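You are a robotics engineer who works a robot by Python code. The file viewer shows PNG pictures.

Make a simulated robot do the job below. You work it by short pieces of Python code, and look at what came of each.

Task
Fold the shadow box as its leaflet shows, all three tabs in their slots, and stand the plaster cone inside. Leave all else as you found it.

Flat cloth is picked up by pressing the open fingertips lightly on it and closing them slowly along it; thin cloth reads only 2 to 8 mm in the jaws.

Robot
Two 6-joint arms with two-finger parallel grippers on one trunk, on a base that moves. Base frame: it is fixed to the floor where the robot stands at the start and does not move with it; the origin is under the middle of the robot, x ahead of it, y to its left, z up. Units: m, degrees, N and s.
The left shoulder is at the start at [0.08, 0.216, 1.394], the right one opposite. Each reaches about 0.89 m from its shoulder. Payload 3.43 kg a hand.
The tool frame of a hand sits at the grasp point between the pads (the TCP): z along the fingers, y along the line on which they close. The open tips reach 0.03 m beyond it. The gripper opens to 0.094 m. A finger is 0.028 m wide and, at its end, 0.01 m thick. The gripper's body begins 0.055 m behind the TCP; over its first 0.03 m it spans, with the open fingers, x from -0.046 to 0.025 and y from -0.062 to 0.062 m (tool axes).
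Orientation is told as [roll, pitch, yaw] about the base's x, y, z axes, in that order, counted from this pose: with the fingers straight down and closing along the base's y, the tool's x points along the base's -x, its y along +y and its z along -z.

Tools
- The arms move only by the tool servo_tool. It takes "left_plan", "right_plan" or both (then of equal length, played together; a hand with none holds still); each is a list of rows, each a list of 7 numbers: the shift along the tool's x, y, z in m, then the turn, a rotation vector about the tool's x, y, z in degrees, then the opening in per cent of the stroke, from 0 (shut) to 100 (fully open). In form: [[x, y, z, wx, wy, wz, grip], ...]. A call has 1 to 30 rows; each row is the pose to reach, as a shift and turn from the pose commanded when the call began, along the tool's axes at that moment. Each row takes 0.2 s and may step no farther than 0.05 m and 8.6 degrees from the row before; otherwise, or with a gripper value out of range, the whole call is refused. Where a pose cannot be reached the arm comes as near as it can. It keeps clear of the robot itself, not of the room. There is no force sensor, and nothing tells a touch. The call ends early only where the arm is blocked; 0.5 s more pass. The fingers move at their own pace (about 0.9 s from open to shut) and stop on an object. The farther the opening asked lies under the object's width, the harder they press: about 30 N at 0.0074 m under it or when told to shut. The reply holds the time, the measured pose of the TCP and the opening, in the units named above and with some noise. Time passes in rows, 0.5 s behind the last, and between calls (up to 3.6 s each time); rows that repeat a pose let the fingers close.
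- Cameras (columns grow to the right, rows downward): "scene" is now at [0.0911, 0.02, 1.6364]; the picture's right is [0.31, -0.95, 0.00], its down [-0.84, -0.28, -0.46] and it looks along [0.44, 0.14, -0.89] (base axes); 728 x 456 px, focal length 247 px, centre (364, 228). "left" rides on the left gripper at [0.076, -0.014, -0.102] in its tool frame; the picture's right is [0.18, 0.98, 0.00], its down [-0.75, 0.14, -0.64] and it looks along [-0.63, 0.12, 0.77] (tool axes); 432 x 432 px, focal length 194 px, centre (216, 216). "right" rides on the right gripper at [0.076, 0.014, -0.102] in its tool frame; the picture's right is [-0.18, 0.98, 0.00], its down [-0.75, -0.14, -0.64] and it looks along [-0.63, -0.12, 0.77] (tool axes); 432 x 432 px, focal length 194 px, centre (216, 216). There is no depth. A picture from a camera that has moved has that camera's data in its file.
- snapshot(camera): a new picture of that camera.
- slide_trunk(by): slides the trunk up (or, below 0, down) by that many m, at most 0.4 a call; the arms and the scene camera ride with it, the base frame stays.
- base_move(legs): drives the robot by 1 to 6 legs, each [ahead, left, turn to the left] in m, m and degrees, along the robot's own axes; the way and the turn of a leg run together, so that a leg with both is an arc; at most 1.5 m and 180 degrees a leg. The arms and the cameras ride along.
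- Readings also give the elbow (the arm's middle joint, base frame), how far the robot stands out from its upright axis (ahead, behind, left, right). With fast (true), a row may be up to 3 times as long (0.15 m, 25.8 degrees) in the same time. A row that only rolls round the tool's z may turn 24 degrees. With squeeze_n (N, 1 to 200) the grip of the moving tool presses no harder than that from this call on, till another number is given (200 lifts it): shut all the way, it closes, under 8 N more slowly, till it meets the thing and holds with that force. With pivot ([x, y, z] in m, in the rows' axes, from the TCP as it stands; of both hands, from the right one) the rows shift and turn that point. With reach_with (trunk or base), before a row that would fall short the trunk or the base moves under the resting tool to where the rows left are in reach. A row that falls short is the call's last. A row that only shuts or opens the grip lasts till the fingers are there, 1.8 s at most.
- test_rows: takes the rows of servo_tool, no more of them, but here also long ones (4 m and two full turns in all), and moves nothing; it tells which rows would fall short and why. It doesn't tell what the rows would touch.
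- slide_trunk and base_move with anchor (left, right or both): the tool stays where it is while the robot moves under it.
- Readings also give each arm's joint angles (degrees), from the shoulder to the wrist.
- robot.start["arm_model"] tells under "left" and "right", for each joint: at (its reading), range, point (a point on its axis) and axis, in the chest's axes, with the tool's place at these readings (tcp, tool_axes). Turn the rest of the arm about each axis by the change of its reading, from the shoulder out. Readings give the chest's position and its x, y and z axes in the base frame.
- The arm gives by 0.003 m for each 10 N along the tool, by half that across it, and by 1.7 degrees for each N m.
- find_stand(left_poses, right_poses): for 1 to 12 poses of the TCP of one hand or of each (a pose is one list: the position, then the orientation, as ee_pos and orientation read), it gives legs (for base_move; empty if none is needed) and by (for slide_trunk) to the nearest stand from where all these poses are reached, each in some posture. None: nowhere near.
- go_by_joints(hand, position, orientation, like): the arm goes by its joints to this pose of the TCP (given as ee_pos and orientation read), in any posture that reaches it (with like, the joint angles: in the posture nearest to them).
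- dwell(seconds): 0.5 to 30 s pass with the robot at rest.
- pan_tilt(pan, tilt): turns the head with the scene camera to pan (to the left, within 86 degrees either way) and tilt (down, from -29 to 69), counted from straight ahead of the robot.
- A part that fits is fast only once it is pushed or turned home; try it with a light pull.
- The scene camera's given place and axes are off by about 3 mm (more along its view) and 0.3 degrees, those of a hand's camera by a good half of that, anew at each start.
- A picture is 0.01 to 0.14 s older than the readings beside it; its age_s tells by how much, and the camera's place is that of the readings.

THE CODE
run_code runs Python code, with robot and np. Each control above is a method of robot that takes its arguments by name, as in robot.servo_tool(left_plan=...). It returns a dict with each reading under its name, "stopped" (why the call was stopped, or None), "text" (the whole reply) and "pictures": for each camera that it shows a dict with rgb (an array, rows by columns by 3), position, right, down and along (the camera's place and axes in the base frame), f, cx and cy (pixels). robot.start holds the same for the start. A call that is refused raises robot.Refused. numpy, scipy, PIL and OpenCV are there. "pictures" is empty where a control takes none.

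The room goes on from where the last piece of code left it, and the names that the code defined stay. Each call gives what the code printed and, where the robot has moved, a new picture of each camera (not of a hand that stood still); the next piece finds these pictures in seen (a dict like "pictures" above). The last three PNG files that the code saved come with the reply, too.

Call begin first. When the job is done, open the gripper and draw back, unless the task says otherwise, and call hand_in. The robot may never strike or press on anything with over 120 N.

Request:
begin()

```text
The code runs in /workdir/runs/start0.
clock: 0.0
left_ee_pos: [0.5018, 0.3943, 0.9299]
left_orientation: [0.0, 0.0, 0.1]
left_finger_gap: 0.094
left_joint angles: [22.9, 18.0, 0.0, 92.3, 0.0, -110.3, -22.9]
left_elbow: [0.2157, 0.2734, 1.0605]
right_ee_pos: [0.4901, -0.0132, 0.9516]
right_orientation: [0.1, 0.0, 0.0]
right_finger_gap: 0.0941
right_joint angles: [-26.3, 18.8, 0.0, 95.1, 0.0, -113.8, 26.3]
right_elbow: [0.2138, -0.1489, 1.0608]
trunk travel left (down, up): [-0.725, 0.115]
robot x, y, heading: [0.0011, 0.001, 0.1]
stands out: [0.552, 0.332, 0.456, 0.309]
chest position: [-0.0002, -0.0, 1.3939]
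chest axes: [[1.0, 0.0, -0.0002], [0.0, 1.0, -0.0001], [0.0002, 0.0001, 1.0]]
head pan, tilt: [18.1, 62.4]
at 0 s; pictures: scene, right, left
```

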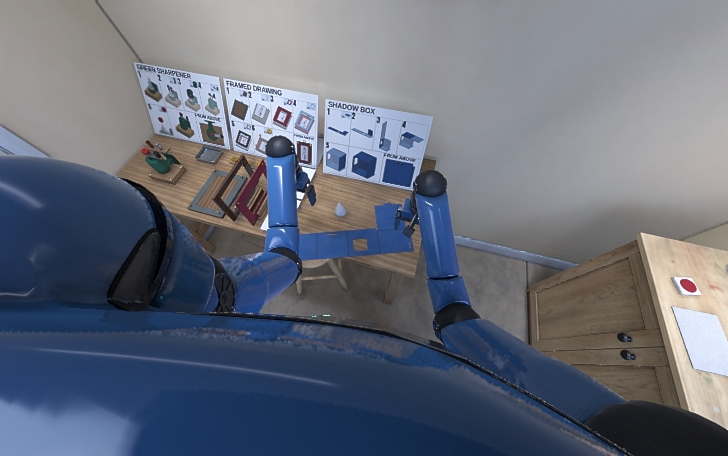

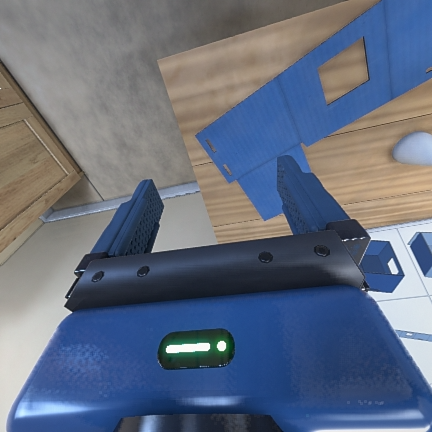

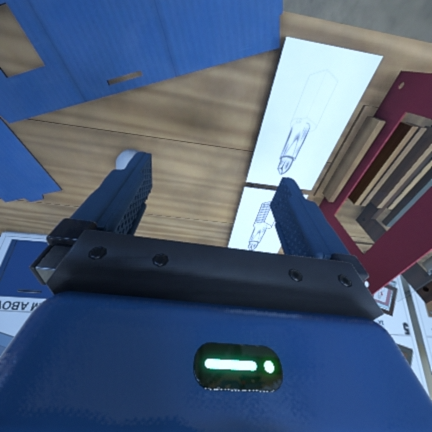

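```python
import json
from PIL import Image
s=robot.start
for k,v in s.items():
    if k=='pictures':
        for c,p in v.items():
            print(c,{kk:(vv if kk!='rgb' else vv.shape) for kk,vv in p.items()})
    else: print(k,v)
im=Image.fromarray(s['pictures']['scene']['rgb'])
im.crop((280,80,460,290)).resize((1080,1260),Image.LANCZOS).save('a.png')
```

```text
stopped None
text clock: 0.0
left_ee_pos: [0.5018, 0.3943, 0.9299]
left_orientation: [0.0, 0.0, 0.1]
left_finger_gap: 0.094
left_joint angles: [22.9, 18.0, 0.0, 92.3, 0.0, -110.3, -22.9]
left_elbow: [0.2157, 0.2734, 1.0605]
right_ee_pos: [0.4901, -0.0132, 0.9516]
right_orientation: [0.1, 0.0, 0.0]
right_finger_gap: 0.0941
right_joint angles: [-26.3, 18.8, 0.0, 95.1, 0.0, -113.8, 26.3]
right_elbow: [0.2138, -0.1489, 1.0608]
trunk travel left (down, up): [-0.725, 0.115]
robot x, y, heading: [0.0011, 0.001, 0.1]
stands out: [0.552, 0.332, 0.456, 0.309]
chest position: [-0.0002, -0.0, 1.3939]
chest axes: [[1.0, 0.0, -0.0002], [0.0, 1.0, -0.0001], [0.0002, 0.0001, 1.0]]
head pan, tilt: [18.1, 62.4]
clock 0.0
left_ee_pos [0.5018, 0.3943, 0.9299]
left_orientation [0.0, 0.0, 0.1]
left_finger_gap 0.094
left_joint angles [22.9, 18.0, 0.0, 92.3, 0.0, -110.3, -22.9]
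left_elbow [0.2157, 0.2734, 1.0605]
right_ee_pos [0.4901, -0.0132, 0.9516]
right_orientation [0.1, 0.0, 0.0]
right_finger_gap 0.0941
right_joint angles [-26.3, 18.8, 0.0, 95.1, 0.0, -113.8, 26.3]
right_elbow [0.2138, -0.1489, 1.0608]
trunk travel left (down, up) [-0.725, 0.115]
robot x, y, heading [0.0011, 0.001, 0.1]
stands out [0.552, 0.332, 0.456, 0.309]
chest position [-0.0002, -0.0, 1.3939]
chest axes [[1.0, 0.0, -0.0002], [0.0, 1.0, -0.0001], [0.0002, 0.0001, 1.0]]
head pan, tilt [18.1, 62.4]
scene {'position': array([0.0911, 0.02  , 1.6364]), 'right': array([ 0.3111, -0.9504,  0.    ]), 'down': array([-0.842 , -0.2756, -0.4638]), 'along': array([ 0.4408,  0.1443, -0.8859]), 'f': 247.3, 'cx': 364.0, 'cy': 228.0, 'age_s': 0.106, 'rgb': (456, 728, 3)}
right {'position': array([0.4129, 0.0011, 1.0546]), 'right': array([ 0.1848,  0.9827, -0.0015]), 'down': array([ 0.7544, -0.1409,  0.6411]), 'along': array([ 0.6299, -0.1197, -0.7674]), 'f': 194.1, 'cx': 216.0, 'cy': 216.0, 'age_s': 0.128, 'rgb': (432, 432, 3)}
left {'position': array([0.4251, 0.3799, 1.032 ]), 'right': array([-1.848e-01,  9.828e-01, -8.000e-04]), 'down': array([0.7528, 0.142 , 0.6428]), 'along': array([ 0.6318,  0.1182, -0.7661]), 'f': 194.1, 'cx': 216.0, 'cy': 216.0, 'age_s': 0.112, 'rgb': (432, 432, 3)}
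arm_model {'left': {'at': [22.88, 18.03, 0.0, 92.32, 0.0, -110.35, -22.88], 'range': [[-107.0, 107.0], [-66.0, 124.0], [0.0, 0.0], [2.0, 147.0], [-164.0, 164.0], [-115.0, 115.0], [-172.0, 172.0]], 'point': [[0.0797, 0.2155, 0.1021], [0.0797, 0.2155, 0.0002], [0.1107, 0.2286, -0.1031], [0.2155, 0.2728, -0.3329], [0.3152, 0.3149, -0.3323], [0.5017, 0.3936, -0.2571], [0.5017, 0.3936, -0.3271]], 'axis': [[-0.0002, -0.0001, 1.0], [0.3887, -0.9214, 0.0], [0.0, 0.0, 0.0], [0.3887, -0.9214, 0.0], [-0.8638, -0.3644, -0.3479], [0.3887, -0.9213, 0.0], [-0.0002, -0.0001, 1.0]], 'slides': [False, False, False, False, False, False, False], 'tcp': [0.5017, 0.3936, -0.4621], 'tool_axes': [[-1.0, 0.0, -0.0002], [0.0, 1.0, 0.0001], [0.0002, 0.0001, -1.0]]}, 'right': {'at': [-26.26, 18.77, 0.0, 95.06, 0.0, -113.83, 26.25], 'range': [[-107.0, 107.0], [-66.0, 124.0], [0.0, 0.0], [2.0, 147.0], [-164.0, 164.0], [-115.0, 115.0], [-172.0, 172.0]], 'point': [[0.0797, -0.2158, 0.1021], [0.0797, -0.2157, 0.0002], [0.1111, -0.2003, -0.1027], [0.2158, -0.1486, -0.331], [0.3125, -0.1009, -0.3238], [0.4897, -0.0135, -0.2365], [0.4897, -0.0135, -0.3065]], 'axis': [[0.0002, 0.0001, -1.0], [0.4424, -0.8968, 0.0], [0.0, 0.0, 0.0], [0.4424, -0.8968, 0.0], [0.8203, 0.4046, 0.4042], [0.4424, -0.8968, 0.0001], [0.0002, 0.0, -1.0]], 'slides': [False, False, False, False, False, False, False], 'tcp': [0.4897, -0.0135, -0.4415], 'tool_axes': [[-1.0, -0.0001, -0.0002], [-0.0001, 1.0, 0.0], [0.0002, 0.0, -1.0]]}}
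at 0 s; pictures: a.png
```

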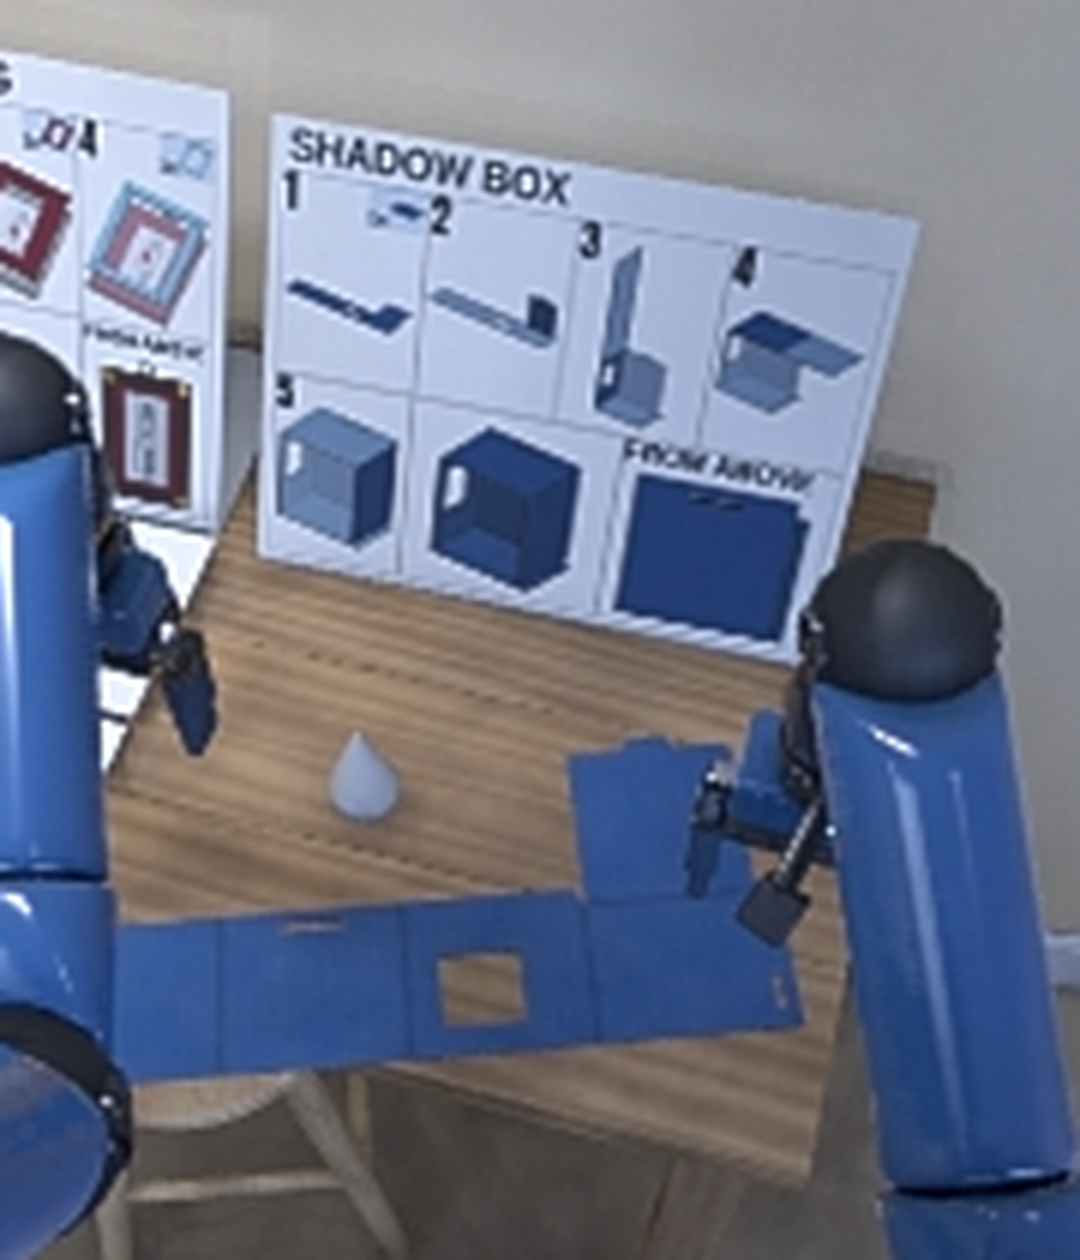

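```python
from scipy.spatial.transform import Rotation as Rot
from PIL import ImageDraw
import cv2
np.set_printoptions(precision=4,suppress=True,linewidth=160)
R0=np.diag([-1.,1,-1])
def o2R(o): return Rot.from_euler('xyz',o,degrees=True).as_matrix()@R0
def R2o(R): return Rot.from_matrix(R@R0).as_euler('xyz',degrees=True)
def ray(p,u,v):
    d=p['along']+p['right']*(u-p['cx'])/p['f']+p['down']*(v-p['cy'])/p['f']
    return np.array(p['position']),d/np.linalg.norm(d)
def onz(p,u,v,z):
    o,d=ray(p,u,v); return o+d*(z-o[2])/d[2]
def tri(*obs):
    A=np.zeros((3,3));b=np.zeros(3);rs=[]
    for p,u,v in obs:
        o,d=ray(p,u,v);M=np.eye(3)-np.outer(d,d);A+=M;b+=M@o;rs.append((o,M))
    x=np.linalg.solve(A,b)
    return x,[round(float(np.linalg.norm(M@(x-o))),4) for o,M in rs]
def proj(p,X):
    d=np.asarray(X,float)-p['position']
    z=d@p['along']
    return np.stack([p['cx']+p['f']*(d@p['right'])/z,p['cy']+p['f']*(d@p['down'])/z],-1)
def crop(p,box,k,name,grid=0):
    im=Image.fromarray(p['rgb']).crop(box).resize(((box[2]-box[0])*k,(box[3]-box[1])*k),Image.BICUBIC)
    if grid:
        d=ImageDraw.Draw(im)
        for u in range((box[0]//grid+1)*grid,box[2],grid):
            d.line([((u-box[0])*k,0),((u-box[0])*k,10)],fill='red');d.text(((u-box[0])*k+2,10),str(u),fill='red')
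        for v in range((box[1]//grid+1)*grid,box[3],grid):
            d.line([(0,(v-box[1])*k),(10,(v-box[1])*k)],fill='red');d.text((12,(v-box[1])*k-4),str(v),fill='red')
    im.save(name)
P0=s['pictures']
print(tri((P0['scene'],413.8,250.8),(P0['right'],195,135)))
print(tri((P0['scene'],367.5,250.3),(P0['right'],364,36)))
print(tri((P0['scene'],354,251),(P0['right'],369,79)))
print(tri((P0['scene'],353,239.5),(P0['right'],369,79),(P0['left'],44,66)))
print(tri((P0['scene'],375,206.3),(P0['right'],265,220)))
print(tri((P0['scene'],332,234.5),(P0['left'],124,77)))
crop(P0['right'],(140,0,432,240),4,'a.png',20)
crop(P0['left'],(0,0,300,240),4,'b.png',20)
```

```text
(array([ 0.5034, -0.0502,  0.7372]), [0.0, 0.0])
(array([0.4178, 0.1169, 0.8348]), [0.0087, 0.0087])
(array([0.4528, 0.1813, 0.7404]), [0.0242, 0.0242])
(array([0.4719, 0.1888, 0.7509]), [0.0024, 0.0014, 0.0011])
(array([0.538 , 0.0752, 0.9208]), [0.0513, 0.0513])
(array([0.4659, 0.2766, 0.7491]), [0.0009, 0.0009])
at 0 s; pictures: a.png, b.png
```

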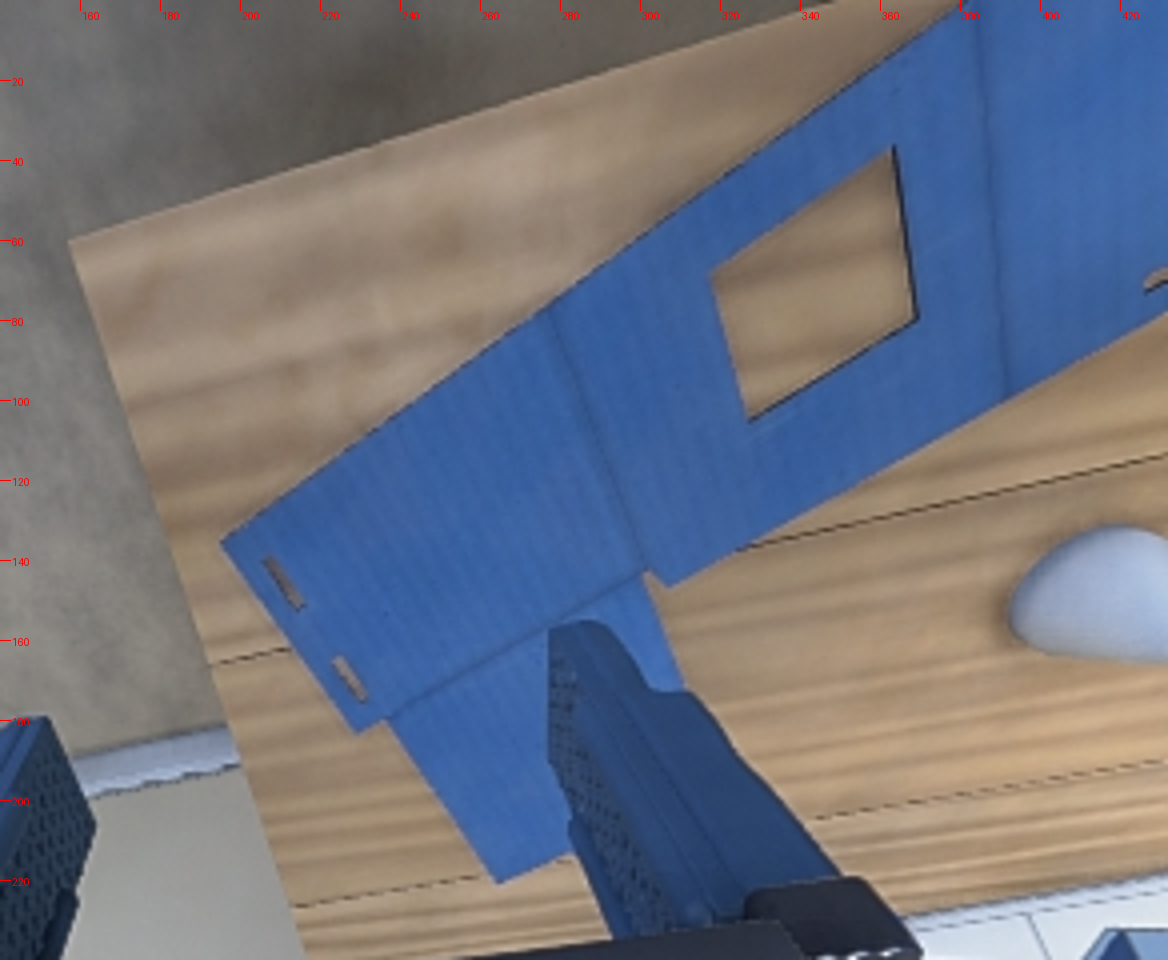

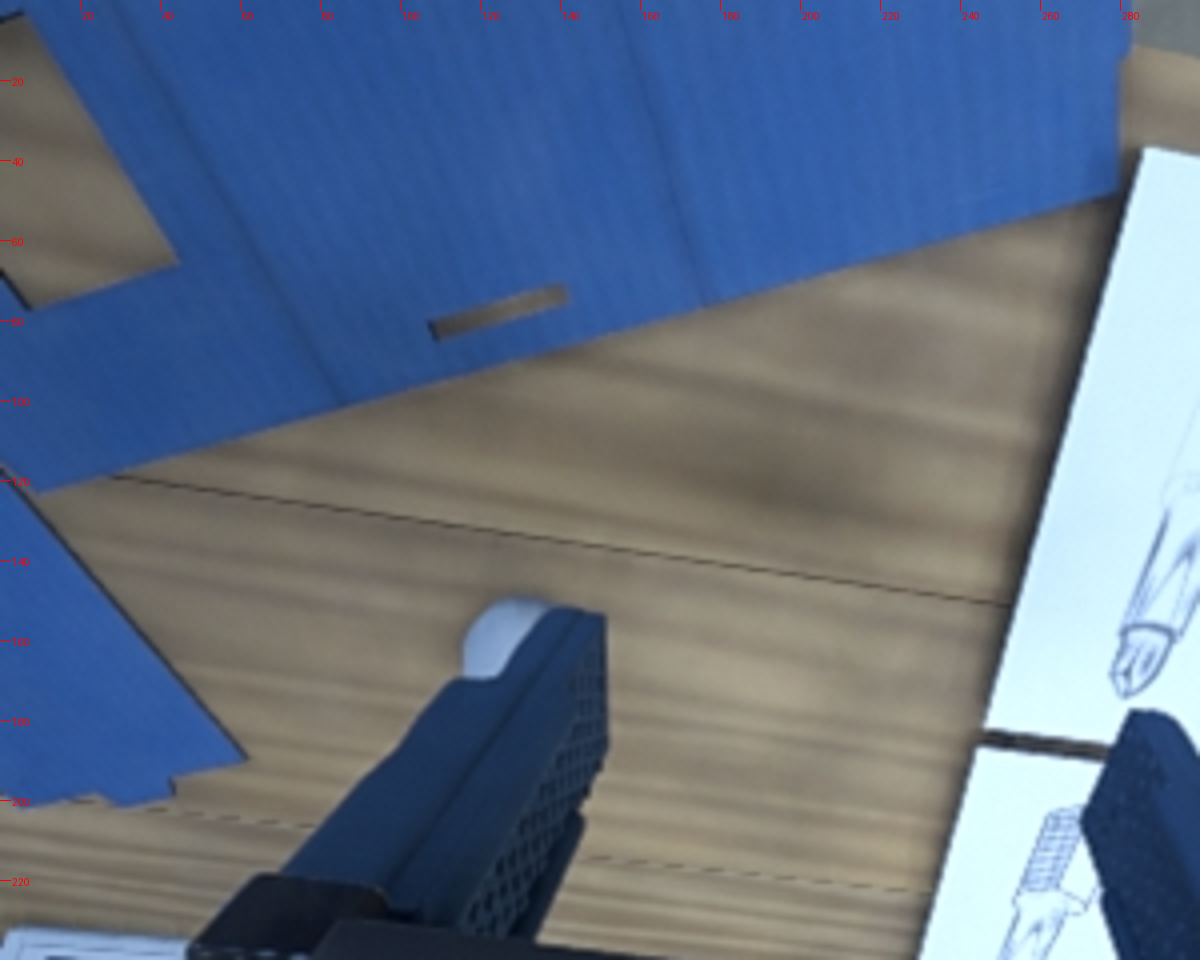

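```python
from scipy.spatial.transform import Slerp
ST={'last':s}
CMD={}
for h in ('left','right'):
    CMD[h]=[np.array(s[h+'_ee_pos']),o2R(s[h+'_orientation']),100.]
def meas(h,r=None):
    r=r or ST['last']; return np.array(r[h+'_ee_pos']),o2R(r[h+'_orientation'])
def sync(h):
    p,R=meas(h); CMD[h][0]=p;CMD[h][1]=R
def show(r=None):
    r=r or ST['last']
    print('t',r['clock'],'stop',r['stopped'])
    for h in ('left','right'):
        p,R=meas(h,r)
        print(' ',h,p,r[h+'_orientation'],'gap',r[h+'_finger_gap'],'err',(p-CMD[h][0]).round(4),'J',r[h+'_joint angles'])
def rows_from(h,poses):
    p0,Rr,g0=CMD[h]
    return [list(map(float,np.r_[Rr.T@(p-p0),Rot.from_matrix(Rr.T@R).as_rotvec(degrees=True),g])) for p,R,g in poses]
def nsteps(a,b,step,ang):
    return int(max(1,np.ceil(np.linalg.norm(b[0]-a[0])/step-1e-9),np.ceil(np.degrees(Rot.from_matrix(a[1].T@b[1]).magnitude())/ang-1e-9)))
def interp(a,b,n):
    sl=Slerp([0,1],Rot.from_matrix([a[1],b[1]]))
    return [(a[0]+(b[0]-a[0])*t,sl(t).as_matrix(),b[2]) for t in np.arange(1,n+1)/n]
def play(left=None,right=None,quiet=False,**kw):
    pl={h:v for h,v in (('left',left),('right',right)) if v}
    n=max(len(v) for v in pl.values())
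    for h in pl: pl[h]=list(pl[h])+[pl[h][-1]]*(n-len(pl[h]))
    for i in range(0,n,30):
        args={h+'_plan':rows_from(h,v[i:i+30]) for h,v in pl.items()}
        r=robot.servo_tool(**args,**kw); ST['last']=r
        for h,v in pl.items():
            e=v[i:i+30][-1]; CMD[h]=[np.array(e[0],float),e[1],e[2]]
        if r['stopped']:
            print('STOPPED',r['stopped']); print(r['text'])
            for h in pl: sync(h)
            break
    if not quiet: show(r)
    return r
def tgt(h,p=None,R=None,g=None,d=None):
    c=CMD[h]
    if R is not None and np.shape(R)==(3,): R=o2R(R)
    p=c[0] if p is None else np.array(p,float)
    if d is not None: p=p+np.array(d,float)
    return (p,c[1] if R is None else R,c[2] if g is None else g)
def mv(h,p=None,R=None,g=None,d=None,step=0.03,ang=7,**kw):
    b=tgt(h,p,R,g,d)
    return play(**{h:interp(CMD[h],b,nsteps(CMD[h],b,step,ang))},**kw)
def mv2(L,Rr,step=0.03,ang=7,**kw):
    n=max(nsteps(CMD['left'],L,step,ang),nsteps(CMD['right'],Rr,step,ang))
    return play(left=interp(CMD['left'],L,n),right=interp(CMD['right'],Rr,n),**kw)
def test(h,poses):
    r=robot.test_rows(**{h+'_plan':rows_from(h,poses)}); print(r['text']); return r
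def snap(c):
    r=robot.snapshot(camera=c); return r['pictures'][c]
ZT=0.75
for uv in [(323,172),(413,190),(436,160),(414,277),(340.5,212)]: print(uv,onz(P0['scene'],*uv,ZT))
for uv in [(195,135),(229,183),(277,77),(301,143),(307,146),(236,179),(264,220),(382,0),(392,100),(157,60)]: print(uv,onz(P0['right'],*uv,ZT+.002))
for uv in [(86,101),(177,76),(280,48),(61,190),(10,123)]: print(uv,onz(P0['left'],*uv,ZT+.002))
```

```text
(323, 172) [0.7494 0.4335 0.75  ]
(413, 190) [0.7786 0.0182 0.75  ]
(436, 160) [ 0.9828 -0.0462  0.75  ]
(414, 277) [ 0.3965 -0.0729  0.75  ]
(340.5, 212) [0.5734 0.2814 0.75  ]
(195, 135) [ 0.4992 -0.0478  0.752 ]
(229, 183) [ 0.5904 -0.0092  0.752 ]
(277, 77) [0.4493 0.0726 0.752 ]
(301, 143) [0.541  0.1101 0.752 ]
(307, 146) [0.5475 0.1198 0.752 ]
(236, 179) [0.5847 0.004  0.752 ]
(264, 220) [0.6901 0.0494 0.752 ]
(382, 0) [0.4024 0.1803 0.752 ]
(392, 100) [0.504  0.2259 0.752 ]
(157, 60) [ 0.4052 -0.0709  0.752 ]
(86, 101) [0.5007 0.2275 0.752 ]
(177, 76) [0.4538 0.3385 0.752 ]
(280, 48) [0.408  0.4475 0.752 ]
(61, 190) [0.6482 0.1545 0.752 ]
(10, 123) [0.547  0.1209 0.752 ]
at 0 s; pictures: none, as the robot has not moved
```

```python
mv('left',p=(0.52,0.36,1.02))
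r=mv('left',p=(0.67,0.25,1.02),R=(0,-55,0))
p=r['pictures']['left']
Image.fromarray(p['rgb']).rotate(180).resize((1296,1296),Image.LANCZOS).save('a.png')
```

```text
t 1.0 stop None
  left [0.5092 0.3812 0.9616] [0.0, 0.0, 0.1] gap 0.094 err [-0.0108  0.0212 -0.0584] J [21.1, 19.8, 0.0, 95.5, 0.0, -115.3, -21.1]
  right [ 0.4903 -0.0129  0.9513] [0.1, 0.0, 0.0] gap 0.0941 err [ 0.0002  0.0003 -0.0003] J [-26.3, 18.8, 0.0, 95.0, 0.0, -113.8, 26.2]
t 3.1 stop None
  left [0.6598 0.2708 0.964 ] [-0.1, -55.1, 0.1] gap 0.094 err [-0.0102  0.0208 -0.056 ] J [7.7, 9.7, 0.0, 93.9, 8.6, -49.1, -10.1]
  right [ 0.4905 -0.0132  0.9511] [0.1, 0.0, 0.0] gap 0.0941 err [ 0.0004  0.     -0.0005] J [-26.3, 18.8, 0.0, 95.0, 0.0, -113.8, 26.2]
Traceback (most recent call last):
  File "code4", line 3, in <module>
    p=r['pictures']['left']
      ~~~~~~~~~~~~~^^^^^^^^
KeyError: 'left'
at 3 s; pictures: scene, left
```

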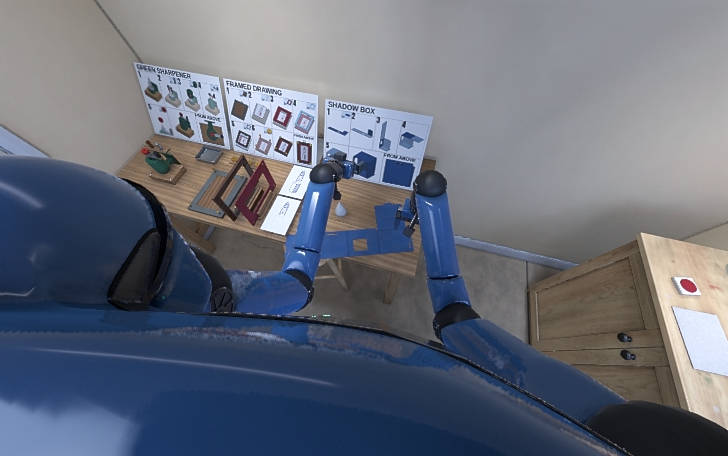

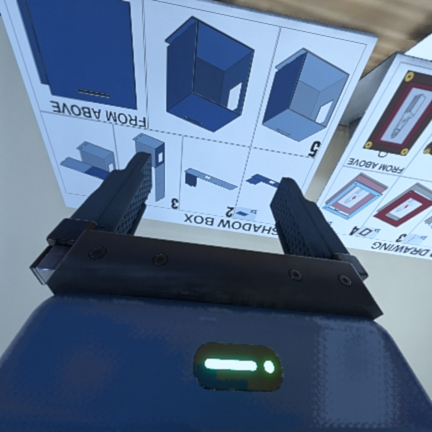

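```python
print(r['text']); print(r.keys())
sync('left')
_play=play
def play(left=None,right=None,quiet=False,tol=0.01,**kw):
    pl={h:v for h,v in (('left',left),('right',right)) if v}
    n=max(len(v) for v in pl.values())
    for h in pl: pl[h]=list(pl[h])+[pl[h][-1]]*(n-len(pl[h]))
    for i in range(0,n,30):
        args={h+'_plan':rows_from(h,v[i:i+30]) for h,v in pl.items()}
        r=robot.servo_tool(**args,**kw); ST['last']=r
        bad=bool(r['stopped']) or ('short' in r['text'])
        for h,v in pl.items():
            e=v[i:i+30][-1]; CMD[h]=[np.array(e[0],float),e[1],e[2]]
            if np.linalg.norm(meas(h)[0]-e[0])>tol: bad=True
        if bad:
            print('PROBLEM',r['stopped']); print(r['text']); show(r)
            for h in pl: sync(h)
            raise RuntimeError('move fell short')
    if not quiet: show(r)
    return r
mv('left',p=(0.68,0.27,1.02),R=(0,-72,0))
p=snap('left'); L1=p
Image.fromarray(p['rgb']).rotate(180).crop((0,170,432,432)).resize((1728,1048),Image.LANCZOS).save('a.png')
```

```text
clock: 3.1
left_ee_pos: [0.6598, 0.2708, 0.964]
left_orientation: [-0.1, -55.1, 0.1]
left_finger_gap: 0.094
left_joint angles: [7.7, 9.7, 0.0, 93.9, 8.6, -49.1, -10.1]
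left_elbow: [0.1795, 0.2325, 1.0407]
right_ee_pos: [0.4905, -0.0132, 0.9511]
right_orientation: [0.1, 0.0, 0.0]
right_finger_gap: 0.0941
right_joint angles: [-26.3, 18.8, 0.0, 95.0, 0.0, -113.8, 26.2]
right_elbow: [0.2138, -0.1492, 1.0617]
left joints allow a turn about the tool's z of: [160.0, -180.0]
trunk travel left (down, up): [-0.725, 0.115]
robot x, y, heading: [0.0011, 0.001, 0.1]
stands out: [0.692, 0.332, 0.333, 0.309]
chest position: [0.0001, -0.0002, 1.3939]
chest axes: [[1.0, 0.0, -0.0005], [0.0, 1.0, 0.0001], [0.0005, -0.0001, 1.0]]
head pan, tilt: [18.1, 62.4]
dict_keys(['stopped', 'text', 'clock', 'left_ee_pos', 'left_orientation', 'left_finger_gap', 'left_joint angles', 'left_elbow', 'right_ee_pos', 'right_orientation', 'right_finger_gap', 'right_joint angles', 'right_elbow', "left joints allow a turn about the tool's z of", 'trunk travel left (down, up)', 'robot x, y, heading', 'stands out', 'chest position', 'chest axes', 'head pan, tilt', 'pictures'])
t 4.1 stop None
  left [0.6809 0.2711 1.0221] [0.1, -72.2, 0.0] gap 0.094 err [0.0009 0.0011 0.0021] J [7.6, 8.7, 0.0, 95.7, 13.5, -33.1, -13.7]
  right [ 0.4903 -0.0131  0.9512] [0.1, 0.0, 0.0] gap 0.0941 err [ 0.0002  0.0001 -0.0004] J [-26.3, 18.8, 0.0, 95.0, 0.0, -113.8, 26.2]
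at 4 s; pictures: scene, left, a.png
```

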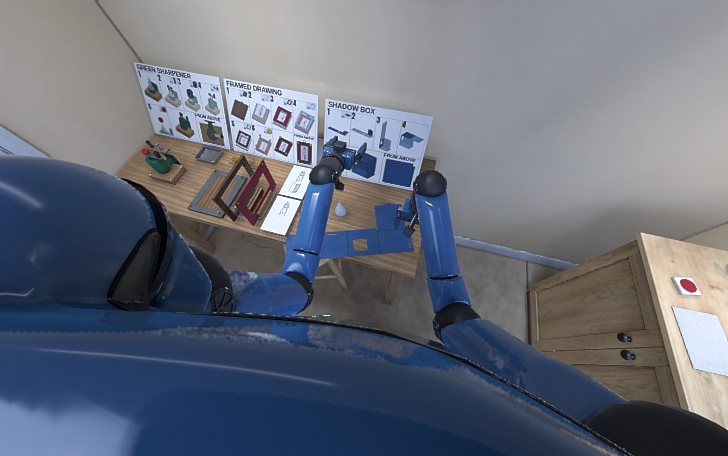

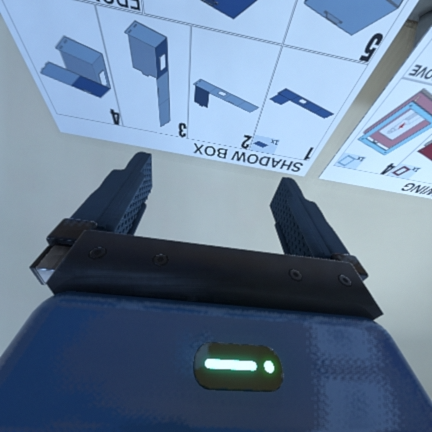

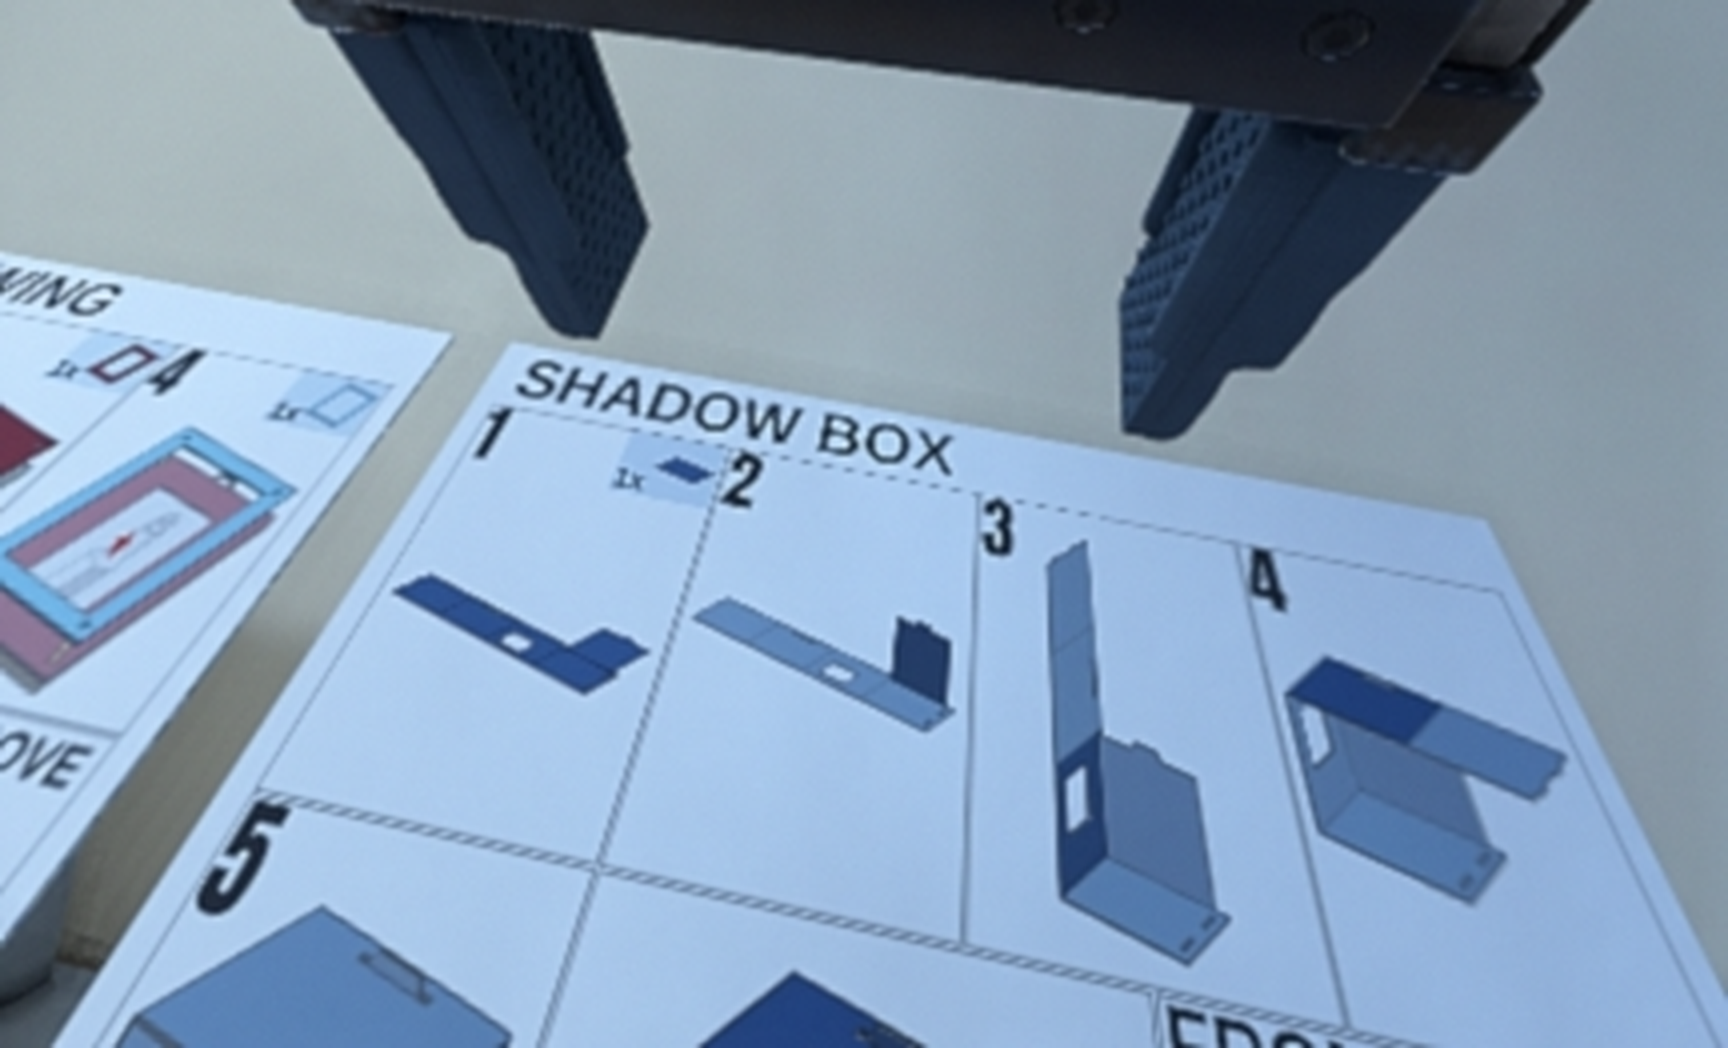

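```python
mv('left',p=(0.72,0.22,0.93),R=(0,-62,0))
p=snap('left'); L2=p
Image.fromarray(p['rgb']).rotate(180).crop((0,170,432,432)).resize((1728,1048),Image.LANCZOS).save('a.png')
mv('left',p=(0.74,0.16,0.99),R=(0,-72,-10))
p=snap('left'); L3=p
Image.fromarray(p['rgb']).rotate(180).crop((0,170,432,432)).resize((1728,1048),Image.LANCZOS).save('b.png')
```

```text
t 5.3 stop None
  left [0.7195 0.2196 0.9301] [0.0, -62.3, 0.0] gap 0.094 err [-0.0005 -0.0004  0.0001] J [0.6, 16.6, 0.0, 74.3, 1.0, -28.4, -1.2]
  right [ 0.4919 -0.0135  0.951 ] [0.1, 0.0, 0.0] gap 0.0941 err [ 0.0018 -0.0003 -0.0006] J [-26.3, 18.8, 0.0, 95.0, 0.0, -113.8, 26.2]
t 6.5 stop None
  left [0.7398 0.1597 0.9887] [0.3, -71.9, -10.1] gap 0.094 err [-0.0002 -0.0003 -0.0013] J [-2.7, 18.2, 0.0, 77.0, 16.6, -24.4, -17.6]
  right [ 0.4916 -0.0134  0.9512] [0.1, 0.0, 0.0] gap 0.0941 err [ 0.0015 -0.0002 -0.0004] J [-26.3, 18.8, 0.0, 95.0, 0.0, -113.8, 26.2]
at 6 s; pictures: scene, left, a.png, b.png
```

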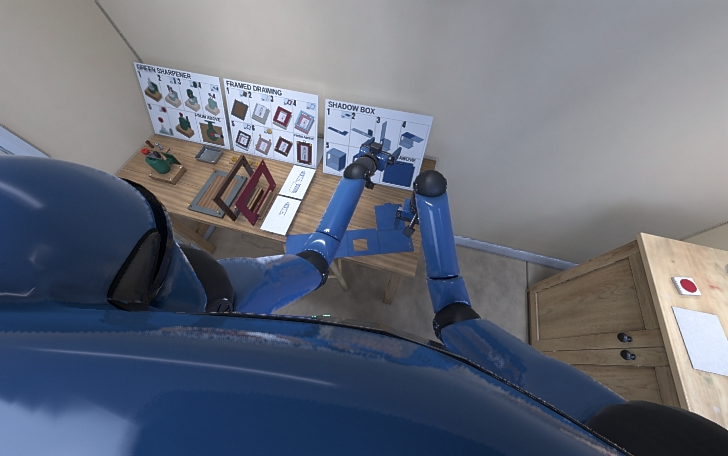

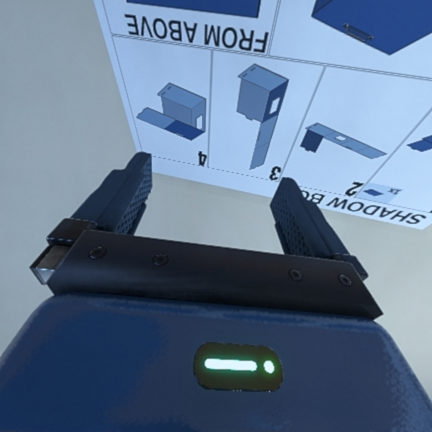

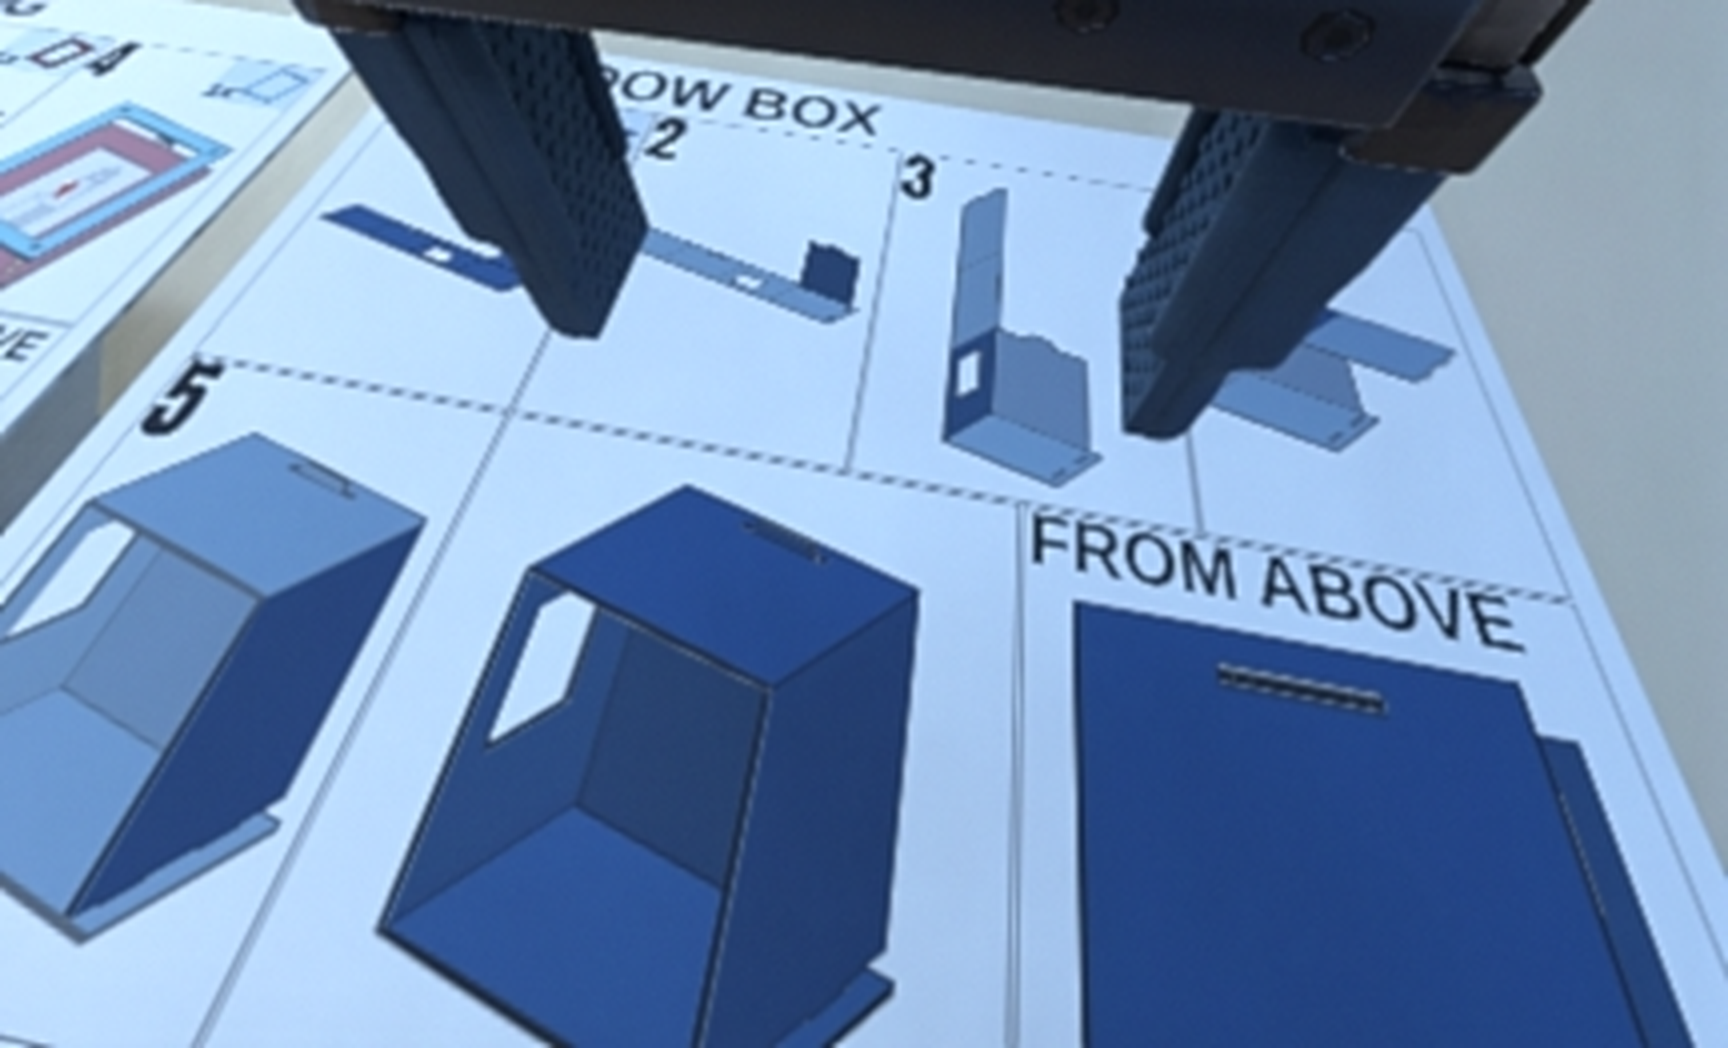

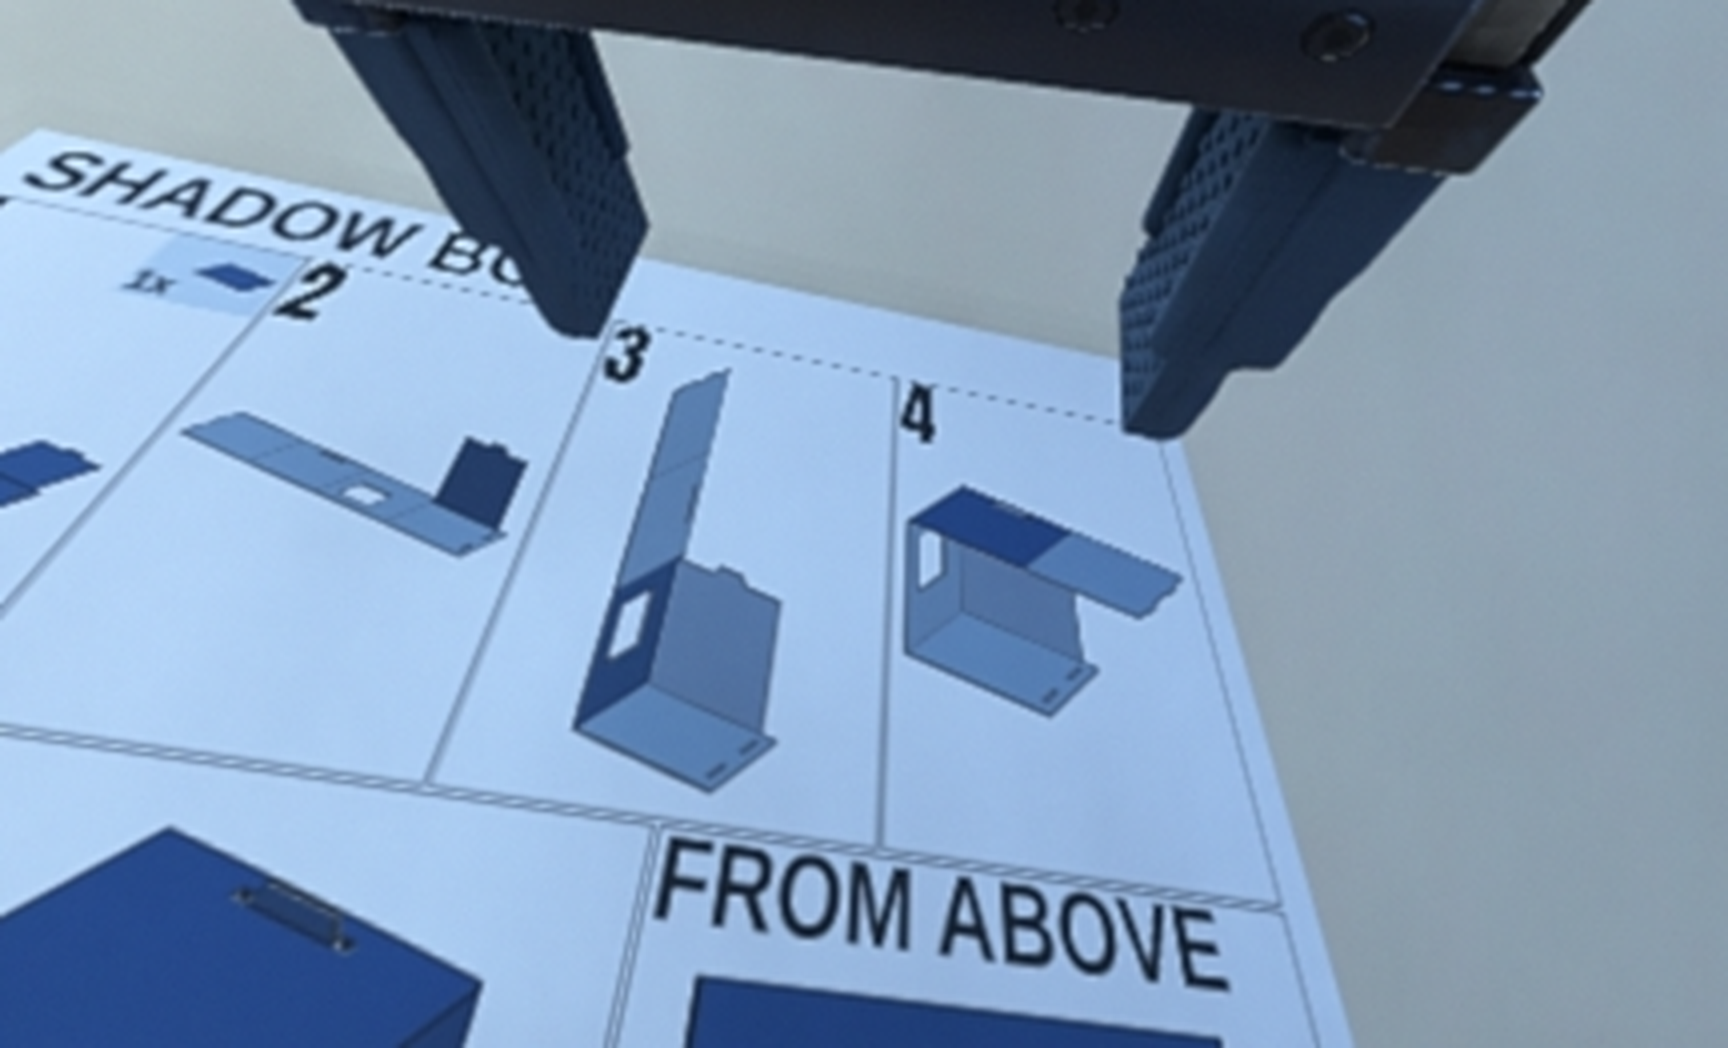

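```python
mv('left',p=(0.60,0.30,0.98),R=(0,-40,0))
mv('left',p=(0.48,0.40,0.88),R=(0,-10,0))
mv('left',p=(0.43,0.40,0.85),R=(0,0,20))
A1=snap('left')
mv('right',p=(0.58,0.03,0.86),R=(0,0,20))
A2=snap('right'); AS=snap('scene')
crop(A1,(0,0,432,240),4,'a.png',20)
crop(A2,(0,0,432,240),4,'b.png',20)
```

```text
t 8.4 stop None
  left [0.5993 0.3013 0.9789] [0.1, -40.3, -0.2] gap 0.094 err [-0.0007  0.0013 -0.0011] J [12.4, 8.5, 0.0, 105.4, 8.4, -74.3, -11.9]
  right [ 0.4897 -0.0134  0.951 ] [0.1, 0.0, 0.0] gap 0.0941 err [-0.0004 -0.0002 -0.0006] J [-26.3, 18.8, 0.0, 95.0, 0.0, -113.8, 26.2]
t 10.3 stop None
  left [0.4811 0.4003 0.8817] [0.1, -10.3, -0.1] gap 0.094 err [0.0011 0.0003 0.0017] J [26.9, 8.6, 0.0, 95.7, 4.5, -95.1, -26.3]
  right [ 0.4899 -0.0135  0.9509] [0.1, 0.0, 0.0] gap 0.0941 err [-0.0002 -0.0003 -0.0007] J [-26.3, 18.8, 0.0, 95.0, 0.0, -113.8, 26.2]
t 11.6 stop None
  left [0.4314 0.4003 0.8499] [0.1, -0.1, 19.7] gap 0.094 err [ 0.0014  0.0003 -0.0001] J [27.7, 6.2, 0.0, 93.5, -0.1, -99.6, -8.0]
  right [ 0.4898 -0.0134  0.951 ] [0.1, 0.0, 0.0] gap 0.0941 err [-0.0003 -0.0002 -0.0006] J [-26.3, 18.8, 0.0, 95.0, 0.0, -113.8, 26.2]
t 13.2 stop None
  left [0.4315 0.4004 0.8494] [0.1, -0.1, 19.7] gap 0.094 err [ 0.0015  0.0004 -0.0006] J [27.8, 6.2, 0.0, 93.4, -0.1, -99.5, -8.0]
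  right [0.58   0.0304 0.8601] [-0.2, 0.2, 19.9] gap 0.0941 err [0.     0.0004 0.0001] J [-26.2, 35.8, 0.0, 50.8, -0.2, -86.8, 6.3]
at 13 s; pictures: scene, right, left, a.png, b.png
```

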